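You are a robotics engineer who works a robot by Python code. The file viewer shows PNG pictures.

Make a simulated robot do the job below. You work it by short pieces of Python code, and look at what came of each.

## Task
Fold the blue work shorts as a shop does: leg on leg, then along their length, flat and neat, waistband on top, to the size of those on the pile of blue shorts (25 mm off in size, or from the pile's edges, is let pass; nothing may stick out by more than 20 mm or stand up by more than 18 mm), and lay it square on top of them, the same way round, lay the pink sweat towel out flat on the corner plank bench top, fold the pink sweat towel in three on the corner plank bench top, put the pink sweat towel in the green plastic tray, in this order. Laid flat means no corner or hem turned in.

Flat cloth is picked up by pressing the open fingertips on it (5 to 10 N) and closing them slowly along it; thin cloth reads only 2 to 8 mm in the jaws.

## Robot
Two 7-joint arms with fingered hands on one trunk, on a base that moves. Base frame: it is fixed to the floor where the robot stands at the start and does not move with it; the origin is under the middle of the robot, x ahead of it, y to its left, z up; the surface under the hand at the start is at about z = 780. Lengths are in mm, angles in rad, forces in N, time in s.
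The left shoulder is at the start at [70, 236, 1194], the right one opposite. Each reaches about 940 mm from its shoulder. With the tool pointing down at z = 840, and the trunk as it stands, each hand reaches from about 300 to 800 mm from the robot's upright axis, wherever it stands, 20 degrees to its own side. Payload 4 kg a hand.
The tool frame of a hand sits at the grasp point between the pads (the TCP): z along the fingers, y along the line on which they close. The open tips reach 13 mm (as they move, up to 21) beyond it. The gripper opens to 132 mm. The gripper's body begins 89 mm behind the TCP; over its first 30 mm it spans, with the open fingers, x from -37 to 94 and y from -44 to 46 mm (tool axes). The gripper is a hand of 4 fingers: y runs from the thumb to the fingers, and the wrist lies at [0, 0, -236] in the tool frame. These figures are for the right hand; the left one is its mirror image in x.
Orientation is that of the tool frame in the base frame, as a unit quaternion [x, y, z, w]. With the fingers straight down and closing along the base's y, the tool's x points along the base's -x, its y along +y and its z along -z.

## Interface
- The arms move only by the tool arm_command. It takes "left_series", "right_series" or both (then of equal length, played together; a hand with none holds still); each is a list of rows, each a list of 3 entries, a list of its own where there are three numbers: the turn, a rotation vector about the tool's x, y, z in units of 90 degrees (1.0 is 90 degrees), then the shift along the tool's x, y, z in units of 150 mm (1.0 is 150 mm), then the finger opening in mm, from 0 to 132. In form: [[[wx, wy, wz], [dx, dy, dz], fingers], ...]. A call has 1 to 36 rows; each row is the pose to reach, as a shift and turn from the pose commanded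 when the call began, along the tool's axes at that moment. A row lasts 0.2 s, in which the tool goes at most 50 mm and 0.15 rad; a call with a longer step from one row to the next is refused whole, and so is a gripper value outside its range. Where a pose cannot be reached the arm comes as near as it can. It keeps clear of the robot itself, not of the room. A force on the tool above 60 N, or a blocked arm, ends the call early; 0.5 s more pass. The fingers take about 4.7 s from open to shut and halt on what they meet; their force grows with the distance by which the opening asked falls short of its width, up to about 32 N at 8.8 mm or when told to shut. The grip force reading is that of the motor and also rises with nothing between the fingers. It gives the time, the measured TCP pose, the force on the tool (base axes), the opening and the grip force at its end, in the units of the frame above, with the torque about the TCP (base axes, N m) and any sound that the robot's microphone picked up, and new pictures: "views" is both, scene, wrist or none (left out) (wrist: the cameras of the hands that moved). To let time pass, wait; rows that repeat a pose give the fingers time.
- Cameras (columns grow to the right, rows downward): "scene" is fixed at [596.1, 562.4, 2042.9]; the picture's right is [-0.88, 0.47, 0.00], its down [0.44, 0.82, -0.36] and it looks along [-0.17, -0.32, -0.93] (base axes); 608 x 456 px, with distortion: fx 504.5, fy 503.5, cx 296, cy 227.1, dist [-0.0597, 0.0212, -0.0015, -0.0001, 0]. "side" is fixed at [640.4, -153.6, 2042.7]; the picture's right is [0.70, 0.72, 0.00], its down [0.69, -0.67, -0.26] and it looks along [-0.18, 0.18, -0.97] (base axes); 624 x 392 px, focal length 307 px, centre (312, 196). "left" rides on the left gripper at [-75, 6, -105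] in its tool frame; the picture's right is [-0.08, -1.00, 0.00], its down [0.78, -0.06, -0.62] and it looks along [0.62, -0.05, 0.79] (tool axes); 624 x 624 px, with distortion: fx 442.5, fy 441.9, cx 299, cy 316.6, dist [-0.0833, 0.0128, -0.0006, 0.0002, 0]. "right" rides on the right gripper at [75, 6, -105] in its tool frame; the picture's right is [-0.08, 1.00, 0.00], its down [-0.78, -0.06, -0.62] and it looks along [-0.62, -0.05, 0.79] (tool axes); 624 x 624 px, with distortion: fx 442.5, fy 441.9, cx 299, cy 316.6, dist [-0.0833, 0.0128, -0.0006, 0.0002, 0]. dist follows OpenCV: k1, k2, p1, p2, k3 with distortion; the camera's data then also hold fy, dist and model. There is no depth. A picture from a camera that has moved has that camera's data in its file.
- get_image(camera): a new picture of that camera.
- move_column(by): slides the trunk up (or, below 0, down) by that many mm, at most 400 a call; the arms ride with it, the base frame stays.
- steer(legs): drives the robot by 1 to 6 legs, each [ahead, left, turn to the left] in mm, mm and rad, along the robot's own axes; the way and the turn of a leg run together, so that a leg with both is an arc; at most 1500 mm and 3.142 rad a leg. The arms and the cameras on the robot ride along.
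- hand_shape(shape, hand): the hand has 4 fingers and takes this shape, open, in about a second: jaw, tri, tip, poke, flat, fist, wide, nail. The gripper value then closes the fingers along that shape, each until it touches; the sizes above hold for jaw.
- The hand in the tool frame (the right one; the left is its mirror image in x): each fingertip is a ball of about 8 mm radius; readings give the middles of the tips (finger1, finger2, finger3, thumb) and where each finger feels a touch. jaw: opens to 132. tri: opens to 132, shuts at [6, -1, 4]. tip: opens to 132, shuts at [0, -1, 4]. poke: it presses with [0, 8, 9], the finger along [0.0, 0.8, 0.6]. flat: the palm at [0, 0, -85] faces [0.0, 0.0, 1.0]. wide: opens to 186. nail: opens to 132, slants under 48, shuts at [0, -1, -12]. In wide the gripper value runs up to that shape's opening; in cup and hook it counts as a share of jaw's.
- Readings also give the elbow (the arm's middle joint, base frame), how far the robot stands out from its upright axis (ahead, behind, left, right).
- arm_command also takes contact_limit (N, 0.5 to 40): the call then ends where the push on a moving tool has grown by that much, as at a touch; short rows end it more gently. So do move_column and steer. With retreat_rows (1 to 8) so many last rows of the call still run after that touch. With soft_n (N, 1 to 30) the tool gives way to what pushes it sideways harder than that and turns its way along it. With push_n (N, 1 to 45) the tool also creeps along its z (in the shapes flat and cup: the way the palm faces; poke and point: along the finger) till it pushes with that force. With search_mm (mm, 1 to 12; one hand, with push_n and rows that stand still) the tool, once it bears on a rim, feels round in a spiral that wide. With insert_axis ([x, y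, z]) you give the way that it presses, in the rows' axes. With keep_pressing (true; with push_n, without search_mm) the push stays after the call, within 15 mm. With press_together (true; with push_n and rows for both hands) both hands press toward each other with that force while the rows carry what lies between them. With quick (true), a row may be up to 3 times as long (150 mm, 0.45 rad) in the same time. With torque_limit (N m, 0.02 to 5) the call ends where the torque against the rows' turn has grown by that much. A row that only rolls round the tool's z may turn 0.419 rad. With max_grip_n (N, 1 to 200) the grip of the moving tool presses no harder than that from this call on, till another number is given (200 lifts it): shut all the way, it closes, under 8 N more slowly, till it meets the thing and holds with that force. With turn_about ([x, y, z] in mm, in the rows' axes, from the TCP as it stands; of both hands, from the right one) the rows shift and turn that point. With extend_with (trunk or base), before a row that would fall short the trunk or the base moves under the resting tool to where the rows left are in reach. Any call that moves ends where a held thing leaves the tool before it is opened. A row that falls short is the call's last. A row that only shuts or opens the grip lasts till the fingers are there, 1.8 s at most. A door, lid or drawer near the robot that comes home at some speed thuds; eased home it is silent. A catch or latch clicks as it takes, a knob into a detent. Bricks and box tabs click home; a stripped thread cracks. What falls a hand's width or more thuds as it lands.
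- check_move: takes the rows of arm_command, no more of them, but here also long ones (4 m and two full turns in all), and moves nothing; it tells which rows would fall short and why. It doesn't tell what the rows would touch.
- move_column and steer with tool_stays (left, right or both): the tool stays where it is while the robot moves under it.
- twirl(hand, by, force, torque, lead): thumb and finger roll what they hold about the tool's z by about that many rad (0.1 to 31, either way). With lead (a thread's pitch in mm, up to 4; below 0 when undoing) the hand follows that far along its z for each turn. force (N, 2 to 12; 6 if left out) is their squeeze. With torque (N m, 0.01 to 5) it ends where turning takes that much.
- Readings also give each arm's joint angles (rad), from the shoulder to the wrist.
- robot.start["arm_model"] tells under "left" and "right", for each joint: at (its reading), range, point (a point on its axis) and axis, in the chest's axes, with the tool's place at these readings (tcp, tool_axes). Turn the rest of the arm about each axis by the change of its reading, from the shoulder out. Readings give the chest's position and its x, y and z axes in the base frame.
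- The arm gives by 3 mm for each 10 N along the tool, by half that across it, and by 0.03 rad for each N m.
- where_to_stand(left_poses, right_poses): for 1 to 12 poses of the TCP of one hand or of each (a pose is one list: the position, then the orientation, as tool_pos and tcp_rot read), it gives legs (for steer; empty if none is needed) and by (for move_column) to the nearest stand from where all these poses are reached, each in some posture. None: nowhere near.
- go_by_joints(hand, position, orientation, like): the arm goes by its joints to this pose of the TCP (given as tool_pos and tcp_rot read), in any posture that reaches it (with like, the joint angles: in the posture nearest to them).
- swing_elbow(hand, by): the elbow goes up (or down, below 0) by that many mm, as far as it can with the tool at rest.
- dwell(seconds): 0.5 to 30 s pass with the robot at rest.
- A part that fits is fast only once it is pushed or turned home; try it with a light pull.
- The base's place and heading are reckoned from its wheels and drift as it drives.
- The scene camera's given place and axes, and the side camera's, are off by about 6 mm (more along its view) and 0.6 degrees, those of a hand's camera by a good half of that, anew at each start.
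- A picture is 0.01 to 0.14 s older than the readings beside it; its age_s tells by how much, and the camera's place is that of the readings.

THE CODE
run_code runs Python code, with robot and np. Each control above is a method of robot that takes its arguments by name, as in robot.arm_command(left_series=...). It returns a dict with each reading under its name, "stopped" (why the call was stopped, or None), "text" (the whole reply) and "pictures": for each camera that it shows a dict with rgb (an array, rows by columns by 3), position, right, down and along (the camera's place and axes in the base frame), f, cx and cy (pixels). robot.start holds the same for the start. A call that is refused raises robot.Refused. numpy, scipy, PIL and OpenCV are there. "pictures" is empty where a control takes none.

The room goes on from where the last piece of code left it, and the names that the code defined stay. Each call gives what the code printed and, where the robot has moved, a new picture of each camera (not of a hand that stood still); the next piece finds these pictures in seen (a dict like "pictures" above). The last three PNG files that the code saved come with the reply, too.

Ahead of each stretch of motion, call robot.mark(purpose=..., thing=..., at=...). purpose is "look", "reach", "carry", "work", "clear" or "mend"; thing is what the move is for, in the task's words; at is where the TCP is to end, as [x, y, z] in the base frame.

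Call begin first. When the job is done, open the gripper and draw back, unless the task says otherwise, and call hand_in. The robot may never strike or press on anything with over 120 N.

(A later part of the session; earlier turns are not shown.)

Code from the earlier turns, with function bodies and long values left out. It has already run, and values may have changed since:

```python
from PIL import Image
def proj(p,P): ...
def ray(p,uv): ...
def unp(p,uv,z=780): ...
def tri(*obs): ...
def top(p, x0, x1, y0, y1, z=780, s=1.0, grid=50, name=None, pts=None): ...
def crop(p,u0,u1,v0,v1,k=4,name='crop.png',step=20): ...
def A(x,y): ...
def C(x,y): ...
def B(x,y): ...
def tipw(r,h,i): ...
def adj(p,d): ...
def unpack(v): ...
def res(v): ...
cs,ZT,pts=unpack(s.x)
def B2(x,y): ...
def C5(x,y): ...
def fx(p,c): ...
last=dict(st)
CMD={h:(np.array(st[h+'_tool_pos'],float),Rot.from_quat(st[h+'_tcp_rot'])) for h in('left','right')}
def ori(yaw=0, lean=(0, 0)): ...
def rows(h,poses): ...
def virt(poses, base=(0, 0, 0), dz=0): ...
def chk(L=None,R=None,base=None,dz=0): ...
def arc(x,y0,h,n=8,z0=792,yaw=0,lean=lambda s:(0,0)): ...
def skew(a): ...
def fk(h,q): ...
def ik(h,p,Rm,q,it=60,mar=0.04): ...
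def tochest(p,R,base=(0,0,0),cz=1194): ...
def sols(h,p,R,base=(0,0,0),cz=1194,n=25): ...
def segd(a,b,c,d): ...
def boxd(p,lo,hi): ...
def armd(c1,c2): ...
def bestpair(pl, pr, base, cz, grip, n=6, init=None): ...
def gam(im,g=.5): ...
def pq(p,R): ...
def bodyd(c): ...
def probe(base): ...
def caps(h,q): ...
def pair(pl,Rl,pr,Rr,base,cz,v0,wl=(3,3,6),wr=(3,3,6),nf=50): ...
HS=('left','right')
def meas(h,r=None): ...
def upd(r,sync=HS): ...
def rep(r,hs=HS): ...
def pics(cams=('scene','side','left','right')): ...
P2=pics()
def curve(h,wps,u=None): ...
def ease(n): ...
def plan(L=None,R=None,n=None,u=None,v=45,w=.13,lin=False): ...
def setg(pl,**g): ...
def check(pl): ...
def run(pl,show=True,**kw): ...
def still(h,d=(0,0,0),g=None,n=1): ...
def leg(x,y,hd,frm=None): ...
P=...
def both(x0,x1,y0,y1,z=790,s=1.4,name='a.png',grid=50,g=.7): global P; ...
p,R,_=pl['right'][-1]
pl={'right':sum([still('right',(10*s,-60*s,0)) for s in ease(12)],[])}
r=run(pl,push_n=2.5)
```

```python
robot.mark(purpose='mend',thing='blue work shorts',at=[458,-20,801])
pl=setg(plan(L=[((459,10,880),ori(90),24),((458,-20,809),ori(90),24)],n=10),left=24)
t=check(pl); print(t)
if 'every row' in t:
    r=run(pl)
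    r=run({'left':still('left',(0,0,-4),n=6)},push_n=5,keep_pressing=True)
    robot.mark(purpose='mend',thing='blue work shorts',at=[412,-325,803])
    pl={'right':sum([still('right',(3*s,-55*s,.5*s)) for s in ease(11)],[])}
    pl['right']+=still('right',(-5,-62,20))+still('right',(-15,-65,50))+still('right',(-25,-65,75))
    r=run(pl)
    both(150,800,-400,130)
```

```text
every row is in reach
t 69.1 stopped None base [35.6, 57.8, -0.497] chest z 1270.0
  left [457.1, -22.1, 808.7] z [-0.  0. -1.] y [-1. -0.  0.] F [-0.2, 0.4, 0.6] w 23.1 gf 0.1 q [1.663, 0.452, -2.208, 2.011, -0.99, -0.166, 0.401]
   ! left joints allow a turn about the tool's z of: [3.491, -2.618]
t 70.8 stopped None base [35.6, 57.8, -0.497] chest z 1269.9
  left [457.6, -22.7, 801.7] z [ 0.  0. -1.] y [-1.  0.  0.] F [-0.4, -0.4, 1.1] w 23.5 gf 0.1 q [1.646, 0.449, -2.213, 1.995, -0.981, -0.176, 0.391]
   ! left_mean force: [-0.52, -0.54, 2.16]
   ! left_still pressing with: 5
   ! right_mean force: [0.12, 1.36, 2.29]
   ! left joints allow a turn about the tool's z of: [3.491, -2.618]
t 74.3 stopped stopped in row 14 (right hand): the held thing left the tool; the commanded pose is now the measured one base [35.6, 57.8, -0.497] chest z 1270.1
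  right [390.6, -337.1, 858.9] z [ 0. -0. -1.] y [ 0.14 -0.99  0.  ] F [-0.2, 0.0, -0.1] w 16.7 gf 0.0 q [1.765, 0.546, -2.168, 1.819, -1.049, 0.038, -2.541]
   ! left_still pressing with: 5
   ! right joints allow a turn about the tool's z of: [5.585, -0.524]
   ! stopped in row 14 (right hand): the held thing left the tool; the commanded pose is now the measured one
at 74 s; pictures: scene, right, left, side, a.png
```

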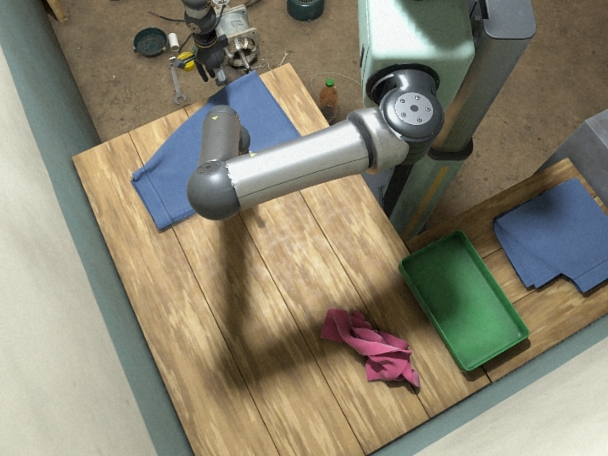

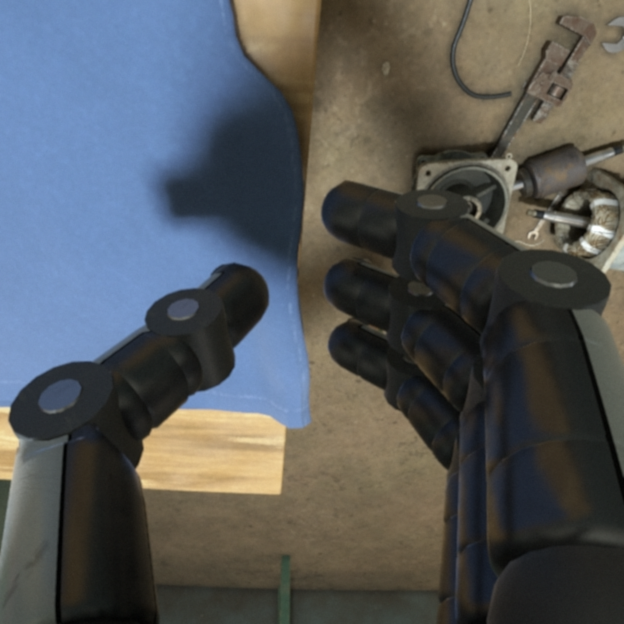

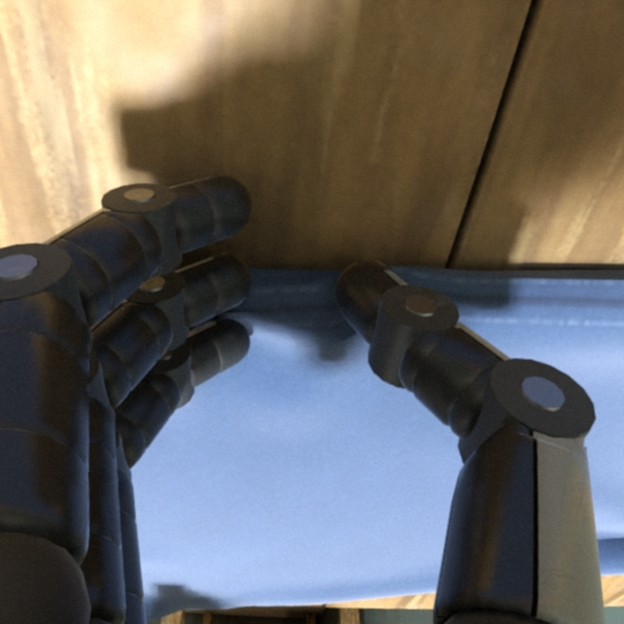

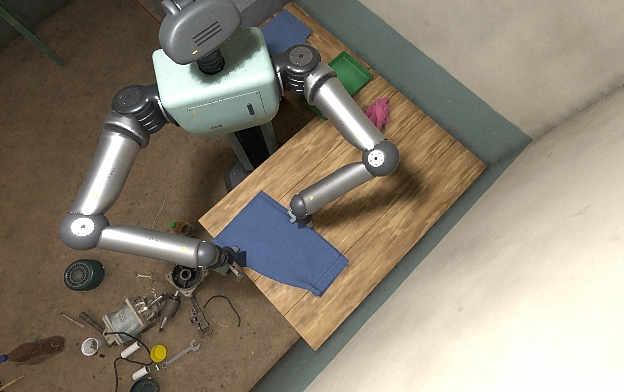

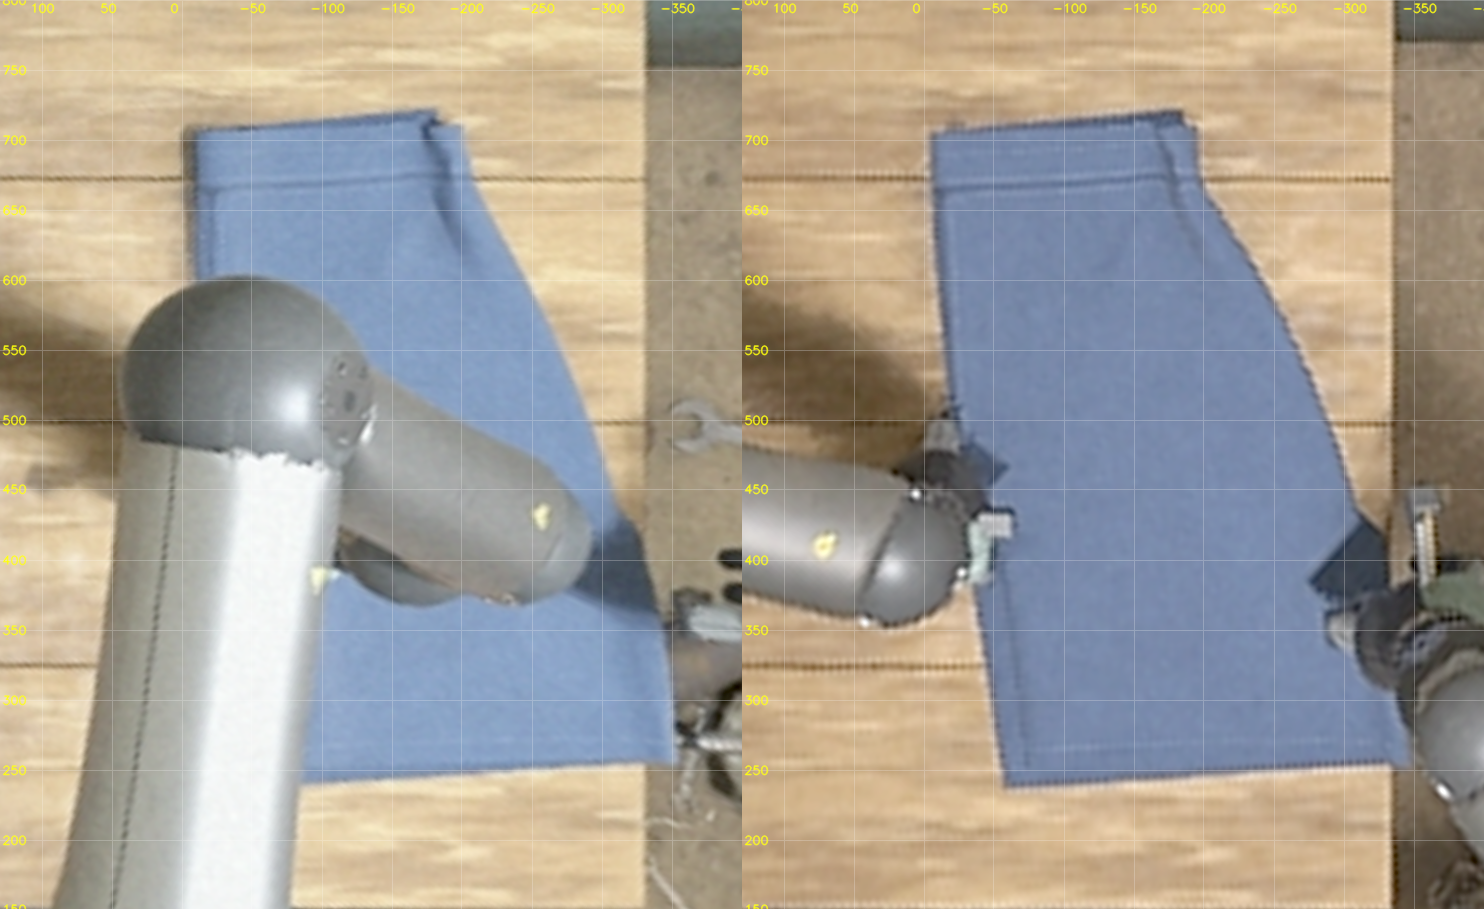

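```python
print('left cam plank',unp(P['left'],[(528,5),(455,262)],782).round(1))
print('right cam table corner/edge',unp(P['right'],[(281,493),(320,20),(20,481)],782).round(1))
print('right cam hem corner',unp(P['right'],[(308,426),(150,408)],790).round(1))
print('left cam seam edge',unp(P['left'],[(300,270),(600,272)],787).round(1))
print('scene',unp(P['scene'],[(289,62.5)],782).round(1))
a=top(P['side'],200,760,-380,30,z=788,s=2,grid=20,name=None)
Image.fromarray(gam(a,.7)).save('a.png')
Image.fromarray(gam(crop(P['scene'],115,215,150,245,k=8,name=None),.8)).save('b.png')
```

```text
left cam plank [[504.4  53.2 782. ]
 [506.6 -16.9 782. ]]
right cam table corner/edge [[ 149.5 -338.9  782. ]
 [ 456.2 -340.2  782. ]
 [ 145.  -133.   782. ]]
right cam hem corner [[ 243.5 -352.4  790. ]
 [ 253.5 -255.5  790. ]]
left cam seam edge [[457.1 -20.9 787. ]
 [552.9 -13.5 787. ]]
scene [[ 149.1 -334.1  782. ]]
at 74 s; pictures: a.png, b.png
```

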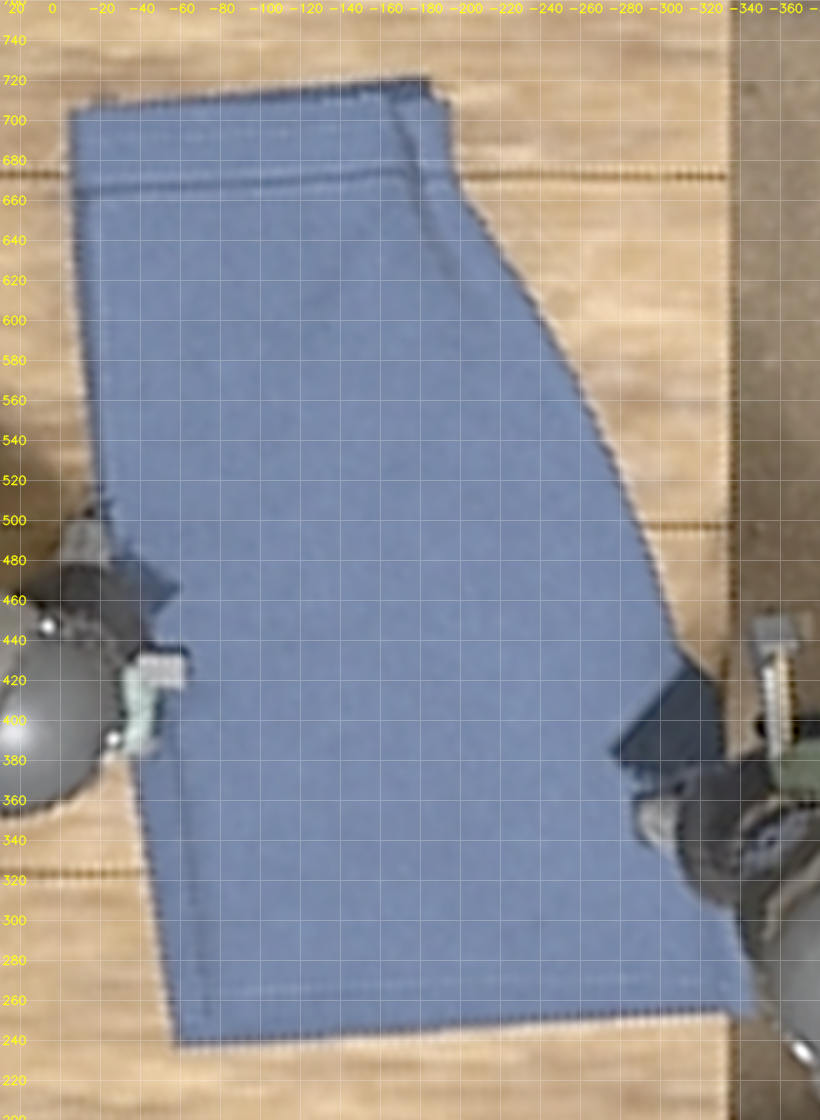

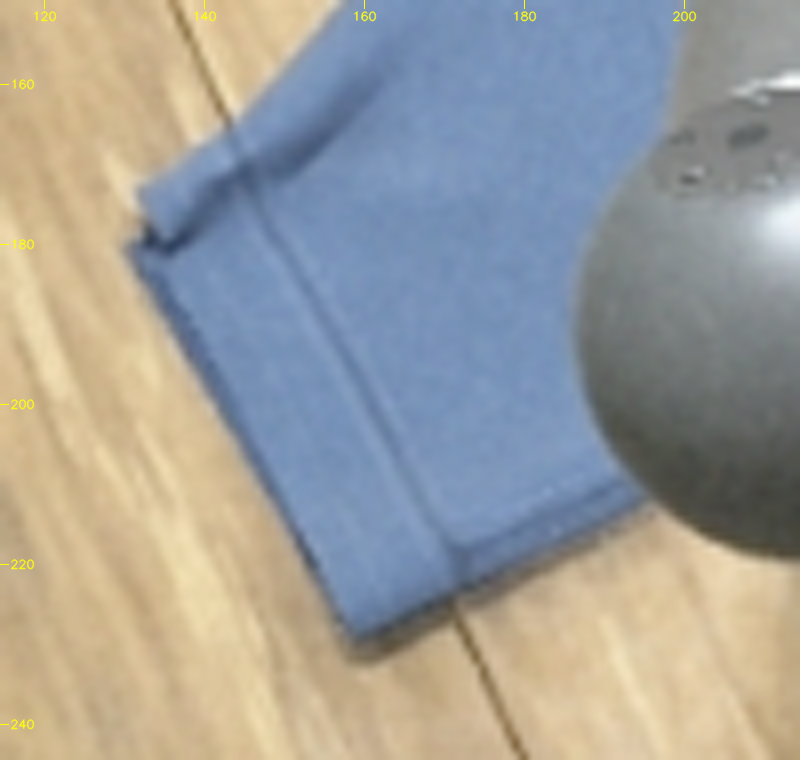

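```python
robot.mark(purpose='reach',thing='blue work shorts',at=[461,-276,801])
YF=ori(94,(-1,0))
pl=plan(L=[((456,-28,835),ori(92),70),((450,-53,835),YF,70),((450,-53,809),YF,70)],R=[((420,-312,865),ori(145),70),((459,-279,850),ori(97),70),((461,-276,809),YF,70)],n=16,u=[0,.38,.75,1])
setg(pl,left=70,right=70)
pl['left'][0]=(pl['left'][0][0]+[0,0,3],pl['left'][0][1],24); pl['left'][1]=(pl['left'][1][0]+[0,0,4],pl['left'][1][1],24)
t=check(pl); print(t)
if 'every row' in t:
    r=run(pl)
    r=run({h:still(h,(0,0,-5),n=6) for h in HS},push_n=10)
    print(r['left_fingertips'],r['right_fingertips'])
```

```text
every row is in reach
t 79.4 stopped None base [35.6, 57.8, -0.497] chest z 1270.2
  left [449.9, -52.5, 804.6] z [-0.02  0.   -1.  ] y [-1.   -0.07  0.02] F [0.5, 0.5, 0.3] w 69.4 gf 0.0 q [1.621, 0.387, -2.155, 1.936, -1.014, -0.136, 0.482]
  right [461.4, -275.9, 809.3] z [-0.02  0.   -1.  ] y [-1.   -0.07  0.02] F [-0.2, 0.2, -0.3] w 69.0 gf 0.1 q [1.496, 0.314, -1.932, 1.466, -1.192, -0.024, -0.974]
   ! left joints allow a turn about the tool's z of: [3.665, -2.618]
   ! right joints allow a turn about the tool's z of: [4.014, -2.269]
t 81.1 stopped None base [35.6, 57.8, -0.497] chest z 1270.2
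  left [449.7, -52.5, 798.1] z [-0.01 -0.   -1.  ] y [-1.   -0.07  0.01] F [-0.4, 1.7, 9.6] w 70.0 gf 0.1 q [1.606, 0.379, -2.161, 1.922, -1.009, -0.155, 0.476]
  right [462.0, -275.7, 800.7] z [-0.01 -0.   -1.  ] y [-1.   -0.07  0.01] F [-2.4, -1.3, 9.8] w 70.0 gf 0.0 q [1.478, 0.309, -1.939, 1.449, -1.175, -0.037, -0.984]
   ! left_mean force: [-0.18, 2.0, 10.51]
   ! right_mean force: [-1.71, -1.53, 9.72]
   ! left joints allow a turn about the tool's z of: [3.665, -2.618]
   ! right joints allow a turn about the tool's z of: [4.014, -2.269]
[[-22.7, 42.9, 5.4], [0.1, 43.0, 5.8], [22.6, 43.0, 4.0], [0.6, -43.7, 3.7]] [[22.8, 43.6, 4.6], [0.4, 42.9, 4.7], [-23.2, 42.9, 5.7], [0.1, -43.7, 4.0]]
at 81 s; pictures: scene, right, left, side
```

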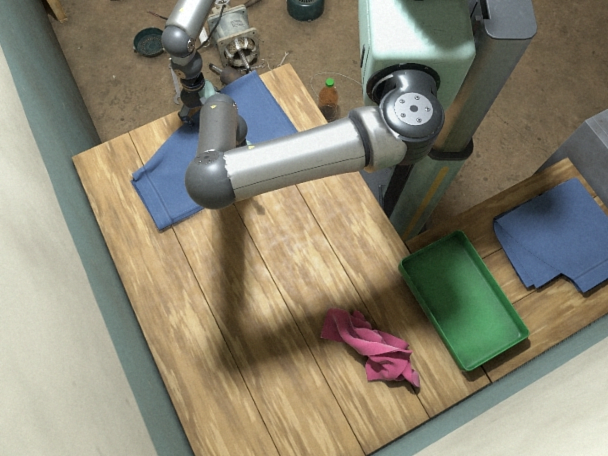

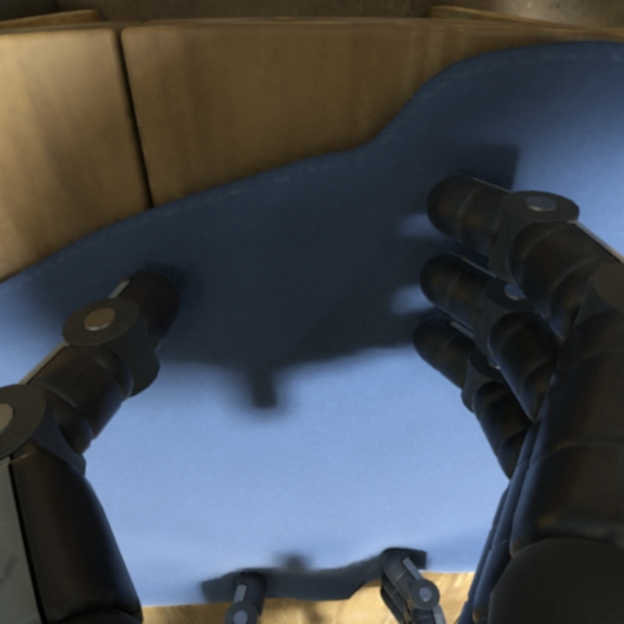

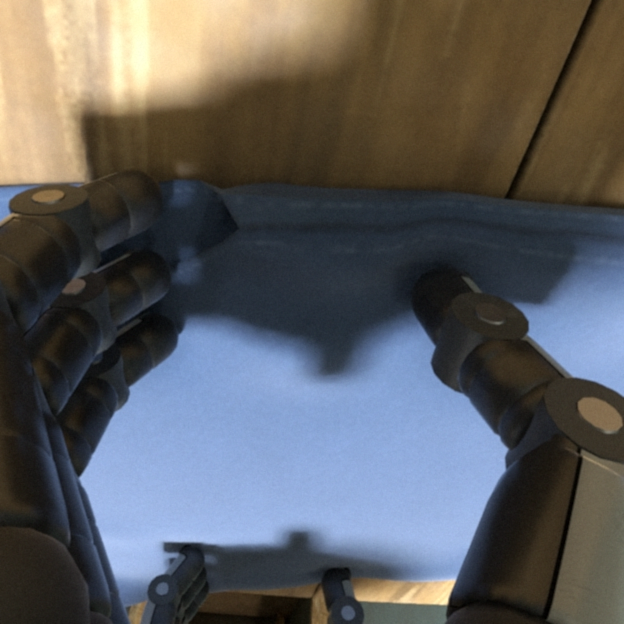

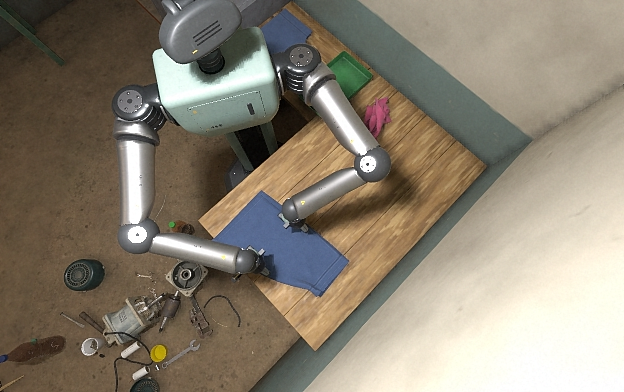

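```python
robot.mark(purpose='work',thing='blue work shorts',at=[461,-276,800])
pl={h:sum([still(h,g=70*(1-s)) for s in np.arange(1,19)/18],[])+still(h,g=0,n=3) for h in HS}
r=run(pl,push_n=10,max_grip_n=20)
print(r['left_fingertips'],r['right_fingertips'])
both(150,800,-400,130)
```

```text
t 89.4 stopped None base [35.6, 57.8, -0.497] chest z 1270.3
  left [448.4, -53.7, 796.5] z [-0.02 -0.01 -1.  ] y [-1.   -0.07  0.02] F [-0.9, -1.3, 9.9] w 16.3 gf 20.0 q [1.599, 0.386, -2.157, 1.915, -0.998, -0.147, 0.461]
  right [462.1, -274.2, 799.6] z [-0.02  0.   -1.  ] y [-1.   -0.07  0.02] F [-0.7, 1.5, 11.1] w 13.3 gf 20.0 q [1.477, 0.302, -1.939, 1.438, -1.178, -0.03, -0.99]
   ! left_mean force: [-0.42, 0.01, 9.62]
   ! right_mean force: [-1.23, 0.49, 9.82]
   ! left joints allow a turn about the tool's z of: [3.665, -2.618]
   ! right joints allow a turn about the tool's z of: [4.014, -2.269]
[[-22.6, 10.6, 3.0], [-0.1, 15.9, 4.8], [23.0, 13.3, 4.1], [-0.4, -9.8, 0.7]] [[23.7, 10.9, 4.8], [-0.8, 15.8, 4.8], [-23.3, 12.3, 4.2], [0.2, -9.9, 1.0]]
at 92 s; pictures: scene, right, left, side, a.png
```

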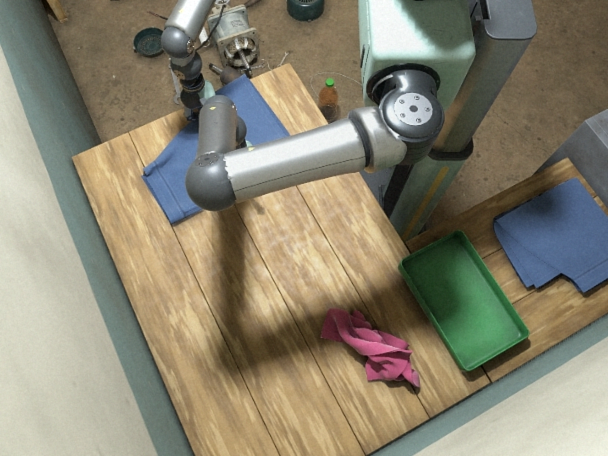

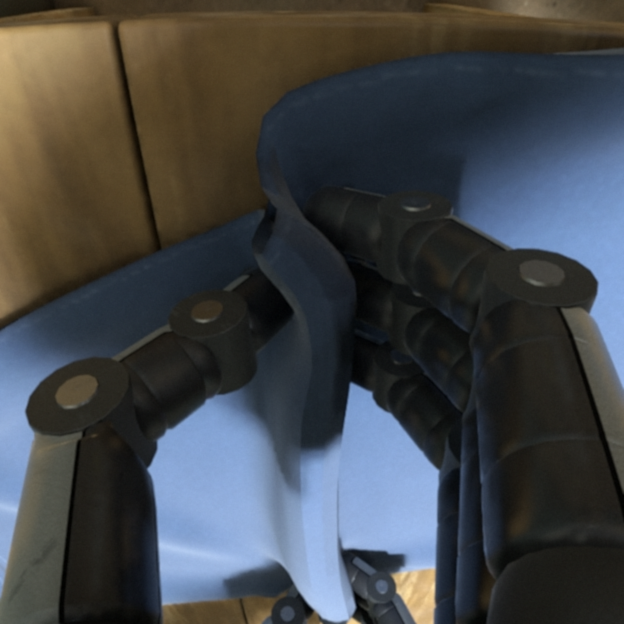

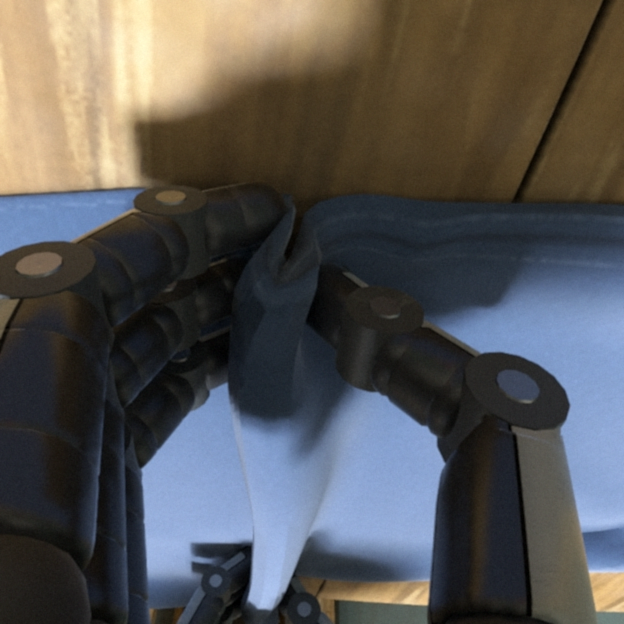

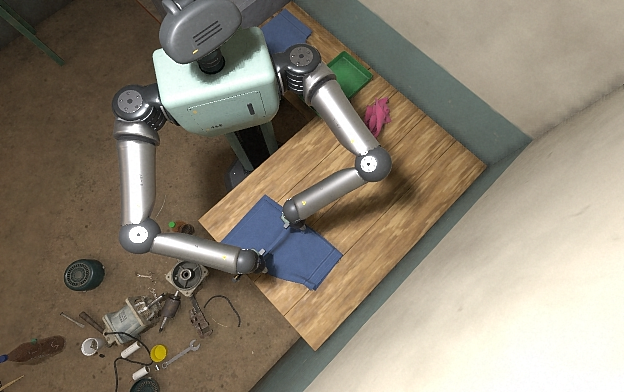

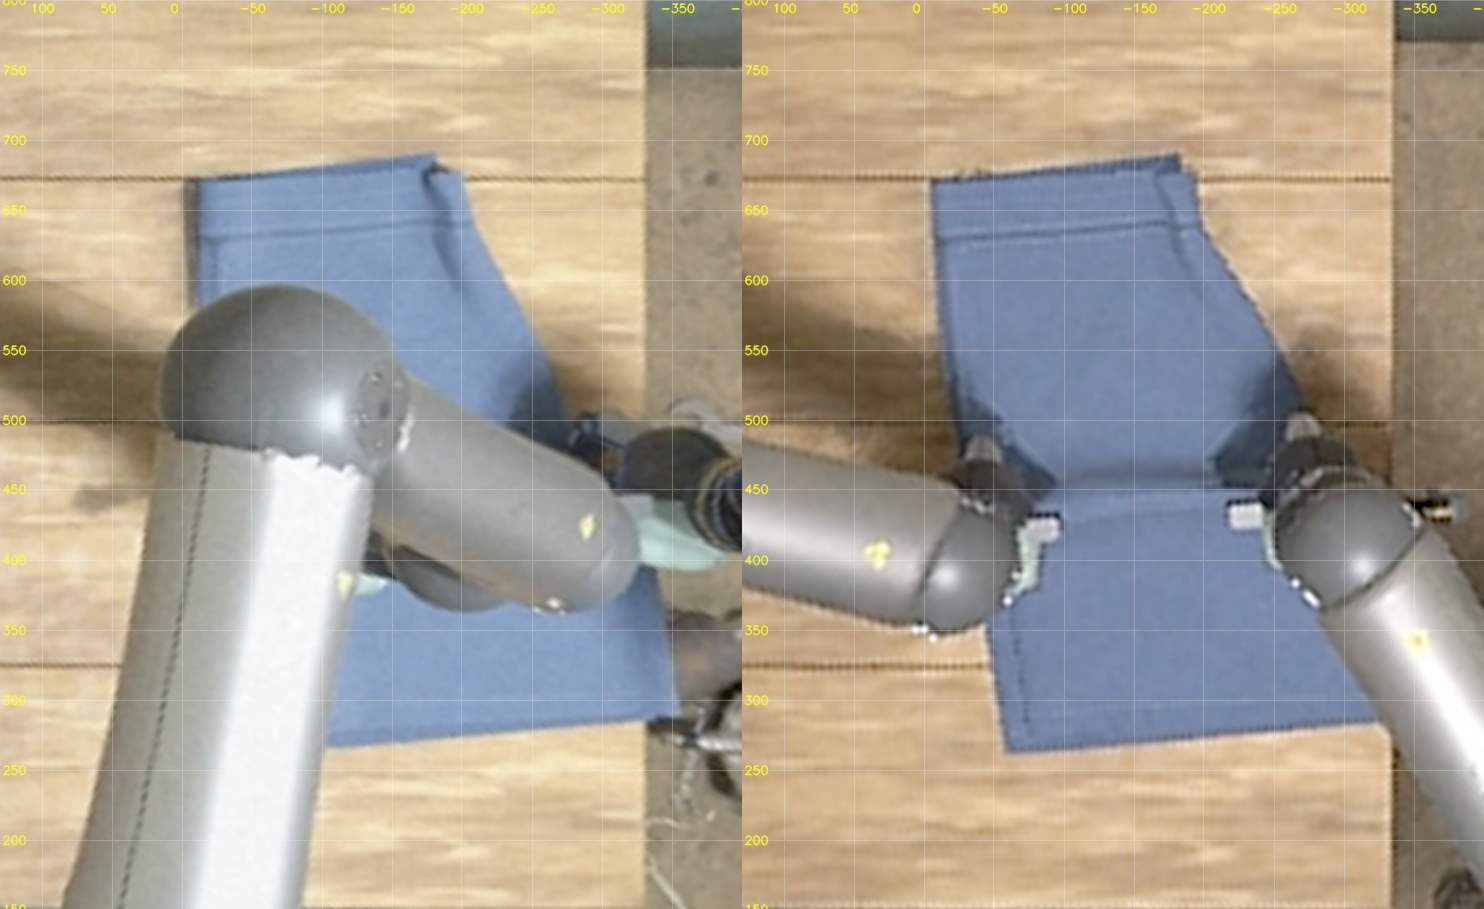

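```python
robot.mark(purpose='work',thing='blue work shorts',at=[461,-276,960])
YV=ori(94)
r=run(plan(L=[((449,-53,960),YV,0)],R=[((462,-275,962),YV,0)],n=14))
```

```text
t 96.6 stopped None base [35.6, 57.8, -0.497] chest z 1269.3
  left [450.0, -53.8, 955.9] z [ 0.01  0.01 -1.  ] y [-1.   -0.07 -0.01] F [0.5, -2.2, -0.7] w 10.9 gf 20.1 q [1.915, 0.454, -1.969, 2.138, -1.215, 0.127, 0.639]
  right [462.4, -276.3, 957.8] z [-0. -0. -1.] y [-1.   -0.07  0.  ] F [-0.3, 3.0, -1.4] w 10.5 gf 20.7 q [1.862, 0.349, -1.979, 1.681, -1.241, 0.236, -0.819]
   ! left joints allow a turn about the tool's z of: [3.665, -2.269]
   ! right joints allow a turn about the tool's z of: [3.84, -2.443]
at 97 s; pictures: scene, right, left, side
```

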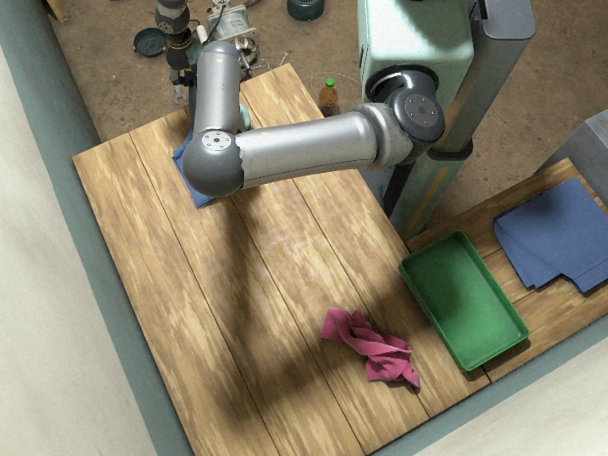

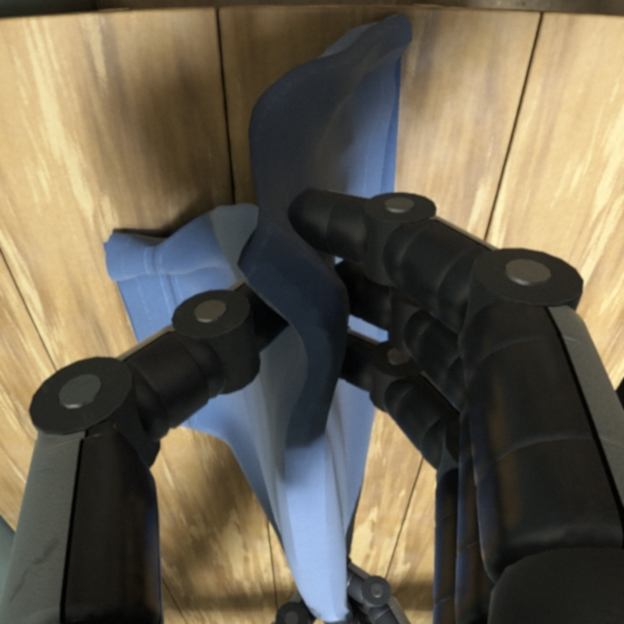

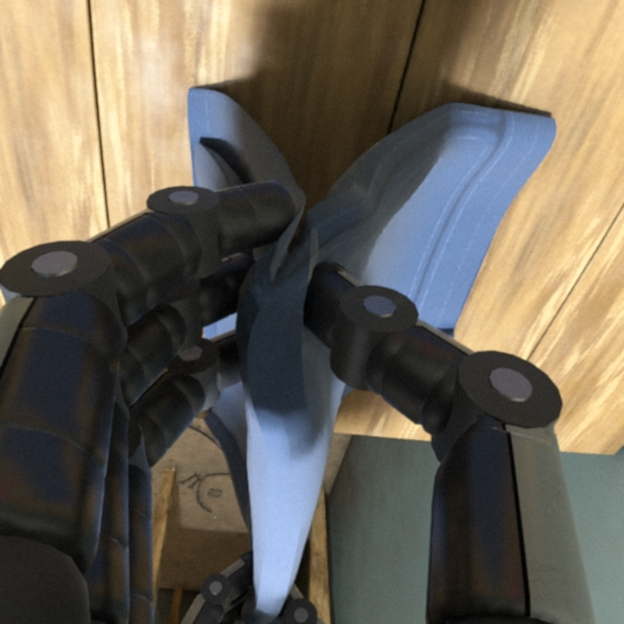

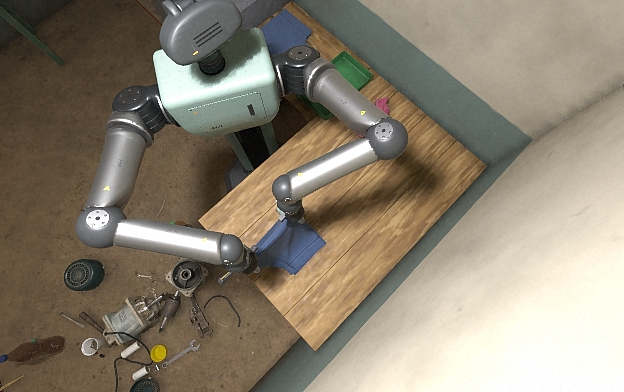

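```python
def duo(c,ang,lean=0,d=220.5,g=0):
    # c: middle between the hands; ang: direction from fold to waistband (deg); lean: fingers pointing that way
    a=np.radians(ang); f=np.array([np.cos(a),np.sin(a),0]); l=np.array([-f[1],f[0],0]); R=ori(90+ang,(lean*f[0],lean*f[1]))
    return (np.array(c,float)+l*d/2,R,g),(np.array(c,float)-l*d/2,R,g)
def duopl(lst): return {'left':[a for a,b in lst],'right':[b for a,b in lst]}
c0=(CMD['left'][0]+CMD['right'][0])/2; dv=CMD['left'][0]-CMD['right'][0]; a0=np.degrees(np.arctan2(-dv[0],dv[1])); print(c0,a0,np.linalg.norm(dv))
bx,by,bh=last['robot x, y, heading']; c1=np.array([bx+490*np.cos(bh),by+490*np.sin(bh),1125])
lst=[]
for s in ease(14):
    s2=np.clip((s-.3)/.7,0,1); s2=s2*s2*(3-2*s2)
    lst.append(duo([c0[0]+(c1[0]-c0[0])*s,c0[1]+(c1[1]-c0[1])*s,c0[2]+(c1[2]-c0[2])*s],a0+(np.degrees(bh)-a0)*s2))
pl=duopl(lst); t=check(pl); print(t)
if 'every row' in t:
    robot.mark(purpose='carry',thing='blue work shorts',at=[-108,450,1125])
    r=run(pl)
    l1=leg(-125,-25,40); l2=leg(-219,-40,90,frm=[-125,-25,np.radians(40)]); print(l1,l2)
    r=upd(robot.steer(legs=[l1,l2])); rep(r)
```

```text
[ 455.5 -164.   961. ] 3.3513310679237627 222.3892983036729
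every row is in reach
t 100.0 stopped None base [35.6, 57.8, -0.497] chest z 1270.8
  left [518.8, -81.0, 1121.4] z [ 0.01  0.01 -1.  ] y [-0.88  0.48 -0.  ] F [-0.3, 0.1, -1.6] w 10.5 gf 20.0 q [2.325, 0.396, -2.058, 1.869, -1.223, 0.6, -0.169]
  right [413.7, -273.7, 1120.8] z [-0. -0. -1.] y [-0.88  0.48  0.  ] F [0.1, 0.7, -1.6] w 8.8 gf 19.7 q [2.33, 0.408, -2.065, 1.88, -1.211, 0.604, -0.157]
   ! left joints allow a turn about the tool's z of: [2.967, -3.142]
   ! right joints allow a turn about the tool's z of: [3.142, -2.967]
[-178.53887886762317, -70.37197401137446, 1.1951317007977318] [-55.05100239487779, 81.41247580255714, 0.8726646259971648]
t 106.5 stopped None base [-223.1, -40.5, 1.554] chest z 1270.6
  left [-322.0, 454.7, 1121.5] z [-0.01  0.   -1.  ] y [-0.02 -1.    0.  ] F [1.4, -0.1, -1.3] w 9.2 gf 20.0 q [2.325, 0.396, -2.058, 1.868, -1.225, 0.604, -0.173]
  right [-102.7, 450.4, 1120.7] z [ 0. -0. -1.] y [-0.02 -1.   -0.  ] F [-2.0, -0.5, -1.4] w 5.1 gf 20.2 q [2.328, 0.408, -2.065, 1.88, -1.211, 0.602, -0.157]
at 107 s; pictures: scene, right, left, side
```

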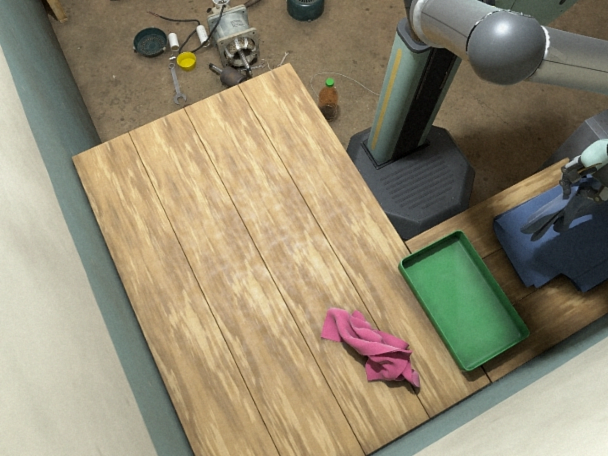

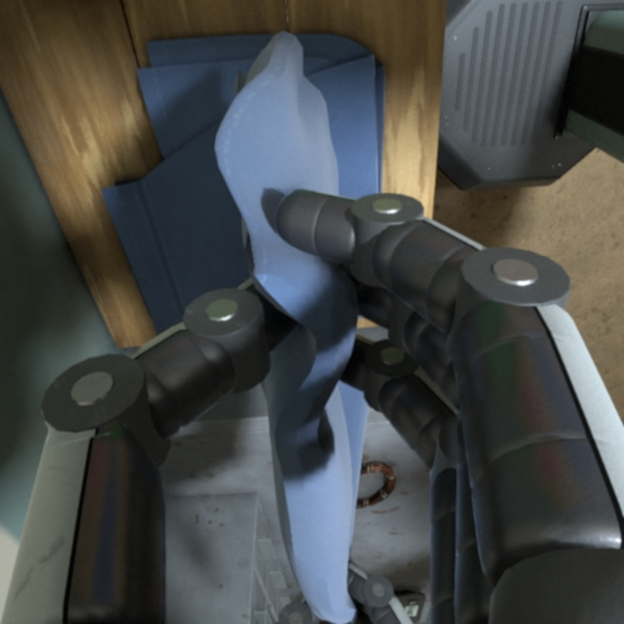

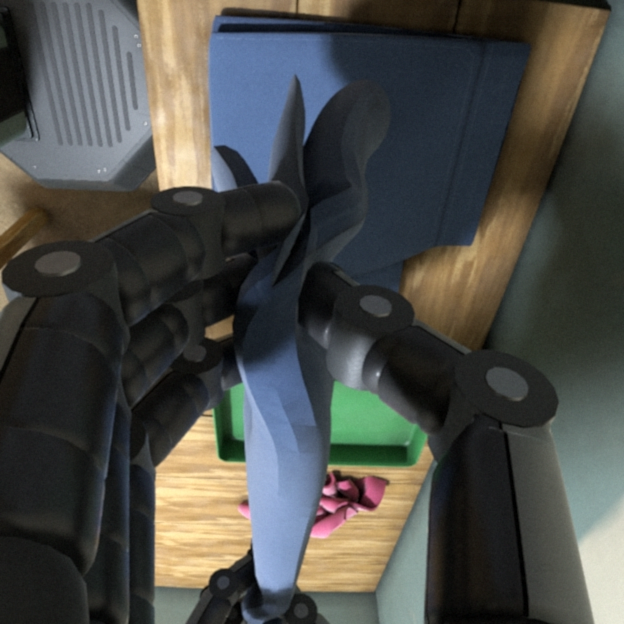

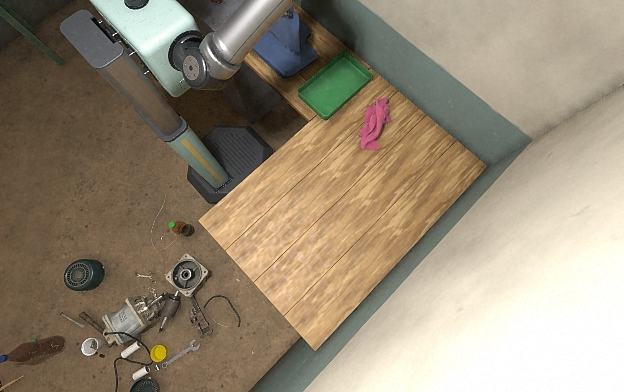

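```python
P=pics()
X,e=tri((P['right'],(103,187)),(P['left'],(474,245))); print('waist outer',X.round(1),e)
print('notch',tri((P['right'],(163,160)),(P['left'],(405,261))))
zp=X[2]
print('left cam: seam corners',unp(P['left'],[(212,33),(531,42),(214,140)],zp).round(1))
print('right cam: fold outer, hem outer',unp(P['right'],[(376,56),(138,68),(372,190)],zp).round(1))
print('bench end',unp(P['left'],[(610,10),(300,0)],782).round(1),unp(P['right'],[(120,347)],782).round(1))
for z in (880,900,920,940): print(z,'cab edge',unp(P['right'],[(175,418),(265,417)],z).round())
print('ring',unp(P['right'],[(375,483)],915).round())
a=top(P['left'],-420,0,320,740,z=zp,s=1.7,grid=50,name=None); b=top(P['right'],-420,0,320,740,z=zp,s=1.7,grid=50,name=None)
Image.fromarray(gam(np.hstack([a,b]),.7)).save('a.png')
a=crop(P['scene'],470,608,120,320,k=5,name=None); b=crop(P['side'],235,345,0,100,k=7,name=None)
im=np.zeros((1000,690+770,3),np.uint8); im[:,:690]=a; im[:700,690:]=b; Image.fromarray(gam(im,.6)).save('b.png')
```

```text
waist outer [-175.4  659.9  793.2] [0.9, 0.9]
notch (array([-153.52826578,  586.1142549 ,  799.87011261]), [2.4, 2.4])
left cam: seam corners [[-362.1  379.3  793.2]
 [-375.4  653.6  793.2]
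 [-271.7  377.2  793.2]]
right cam: fold outer, hem outer [[ -84.7  382.   793.2]
 [ -72.   591.1  793.2]
 [-207.9  386.4  793.2]]
bench end [[-407.   721.4  782. ]
 [-389.9  452.2  782. ]] [[-401.2  726.3  782. ]]
880 cab edge [[-439.  637.  880.]
 [-447.  526.  880.]]
900 cab edge [[-415.  626.  900.]
 [-422.  522.  900.]]
920 cab edge [[-391.  615.  920.]
 [-398.  517.  920.]]
940 cab edge [[-368.  603.  940.]
 [-374.  512.  940.]]
ring [[-550.  397.  915.]]
at 109 s; pictures: a.png, b.png
```

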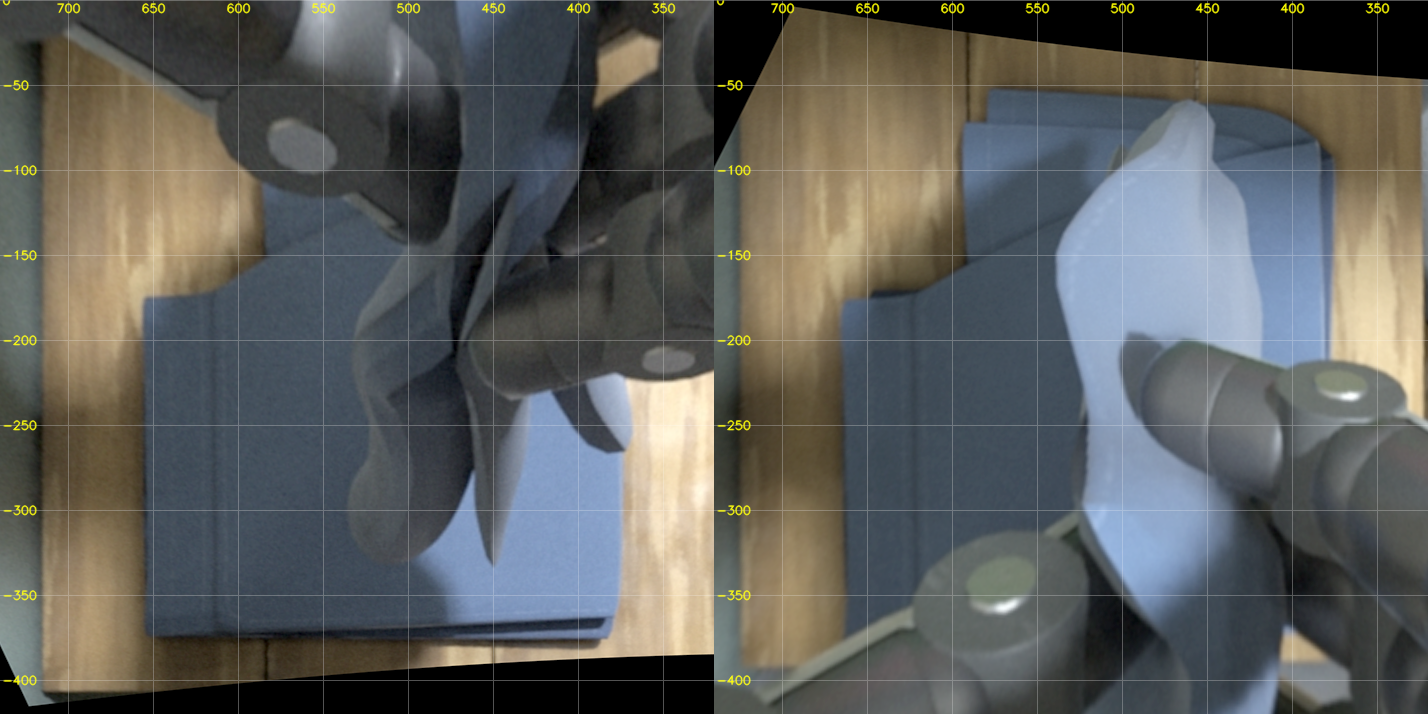

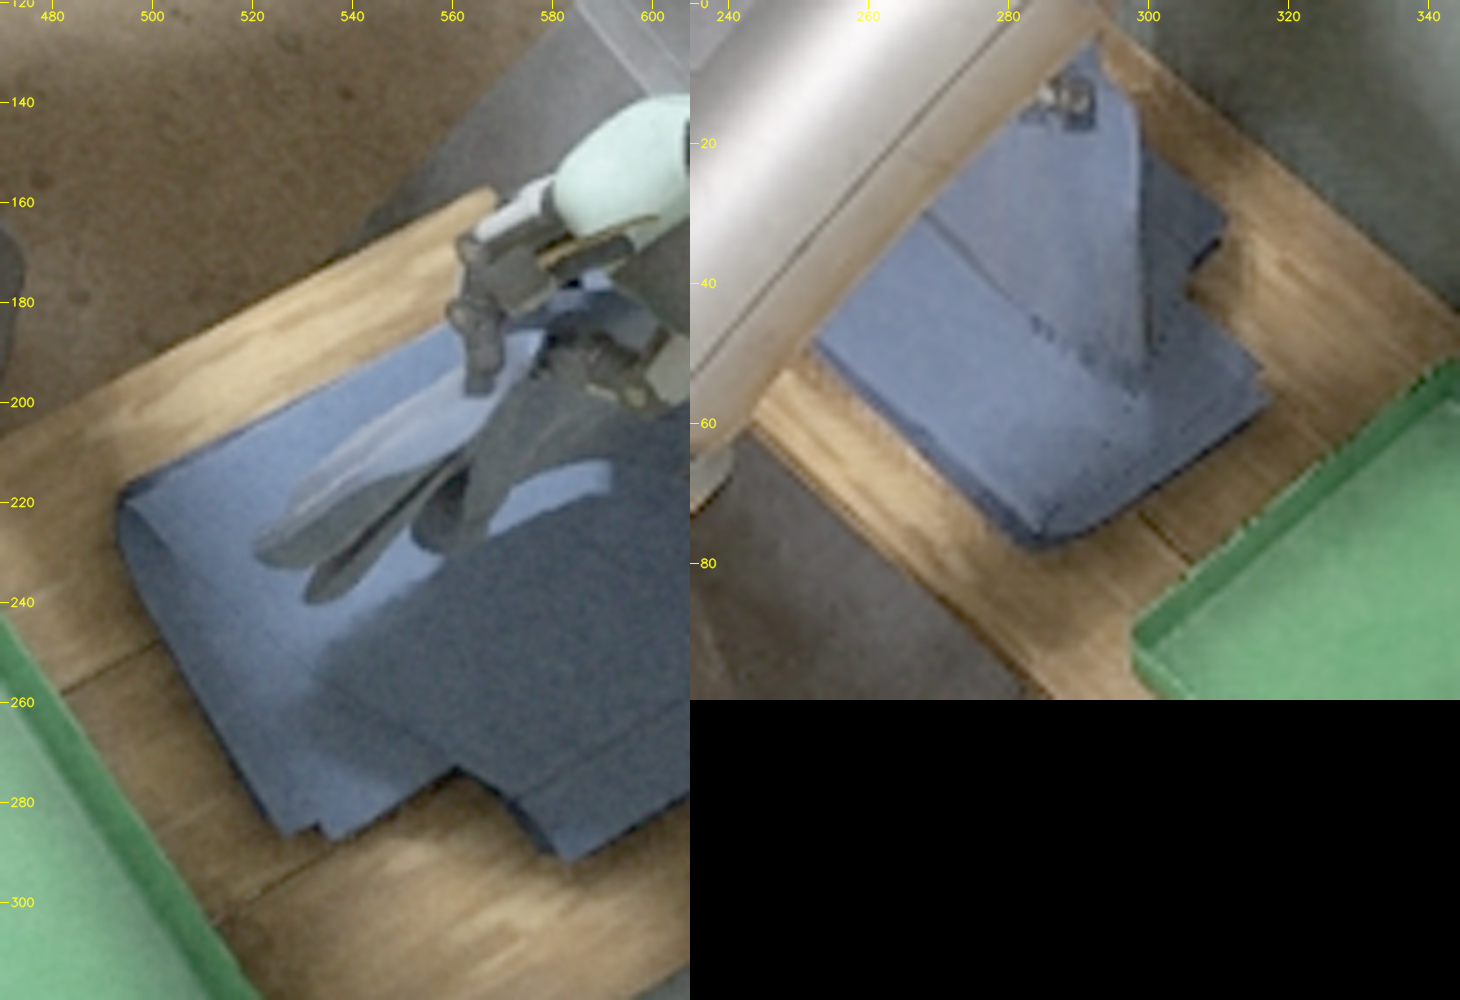

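```python
S2=P2['scene']
a=crop(S2,520,608,90,200,k=8,name=None); Image.fromarray(gam(a,.7)).save('a.png')
print('cab corner',tri((cs['left'],(360,586)),(S2,(585,119))))
print('waist outer',tri((P['scene'],(583.3,291.3)),(P['side'],(311,30.8))),tri((P['scene'],(583.3,291.3)),(P['side'],(311,30.8)),(cs['left'],B2(148,324))))
print('fold outer',tri((P['scene'],(495.8,219.5)),(P['side'],(285,72.5))))
print('hem outer low',tri((P['scene'],(526.5,286.3)),(P['side'],(317,56.5))))
print('R+scene waist',tri((P['scene'],(583.3,291.3)),(P['right'],(103,187))),'L+scene',tri((P['scene'],(583.3,291.3)),(P['left'],(474,245))))
print('plank line',unp(P['right'],[(128,5),(287,10)],782).round(1),unp(P['left'],[(458,15),(298,8)],782).round(1),unp(P['scene'],[(512,300),(484,257)],783).round(1))
print('front edge',unp(P['right'],[(445,20),(436,200)],782).round(1),unp(P['left'],[(139,20),(158,180)],782).round(1),unp(P['scene'],[(475,205),(560,160)],783).round(1))
print('bench corner',unp(P['scene'],[(567,157)],783).round(1))
print(last['left_fingertips'],last['right_fingertips'])
```

```text
cab corner (array([-420.50751092,  277.25425226,  910.15725886]), [0.2, 0.2])
waist outer (array([-180.30405494,  651.30864203,  811.60327448]), [1.4, 1.4]) (array([-179.57717377,  651.88534895,  812.90387537]), [1.6, 1.8, 1.9])
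fold outer (array([-81.18255626, 389.19657477, 837.29511243]), [2.4, 2.4])
hem outer low (array([-59.13765072, 571.51029284, 807.92626244]), [0.4, 0.4])
R+scene waist (array([-168.65552607,  648.86252392,  822.04277173]), [3.3, 3.3]) L+scene (array([-182.20805433,  652.156898  ,  806.29554095]), [0.5, 0.5])
plank line [[-23.7 589.2 782. ]
 [-43.4 455.3 782. ]] [[-389.   588.   782. ]
 [-383.9  450.9  782. ]] [[-17.  583.2 783. ]
 [-18.9 454.  783. ]]
front edge [[ -62.4  320.6  782. ]
 [-229.8  316.6  782. ]] [[-369.1  314.6  782. ]
 [-225.1  315.   782. ]] [[ -82.7  320.1  783. ]
 [-380.8  319.1  783. ]]
bench corner [[-405.2  320.9  783. ]]
[[-23.0, 6.9, 2.6], [-0.3, 14.8, 5.7], [23.1, 9.5, 3.9], [0.1, -7.8, 1.3]] [[22.8, 4.4, 1.8], [0.4, 17.8, 7.4], [-23.5, 9.9, 3.8], [0.3, -5.3, 0.2]]
at 109 s; pictures: a.png
```

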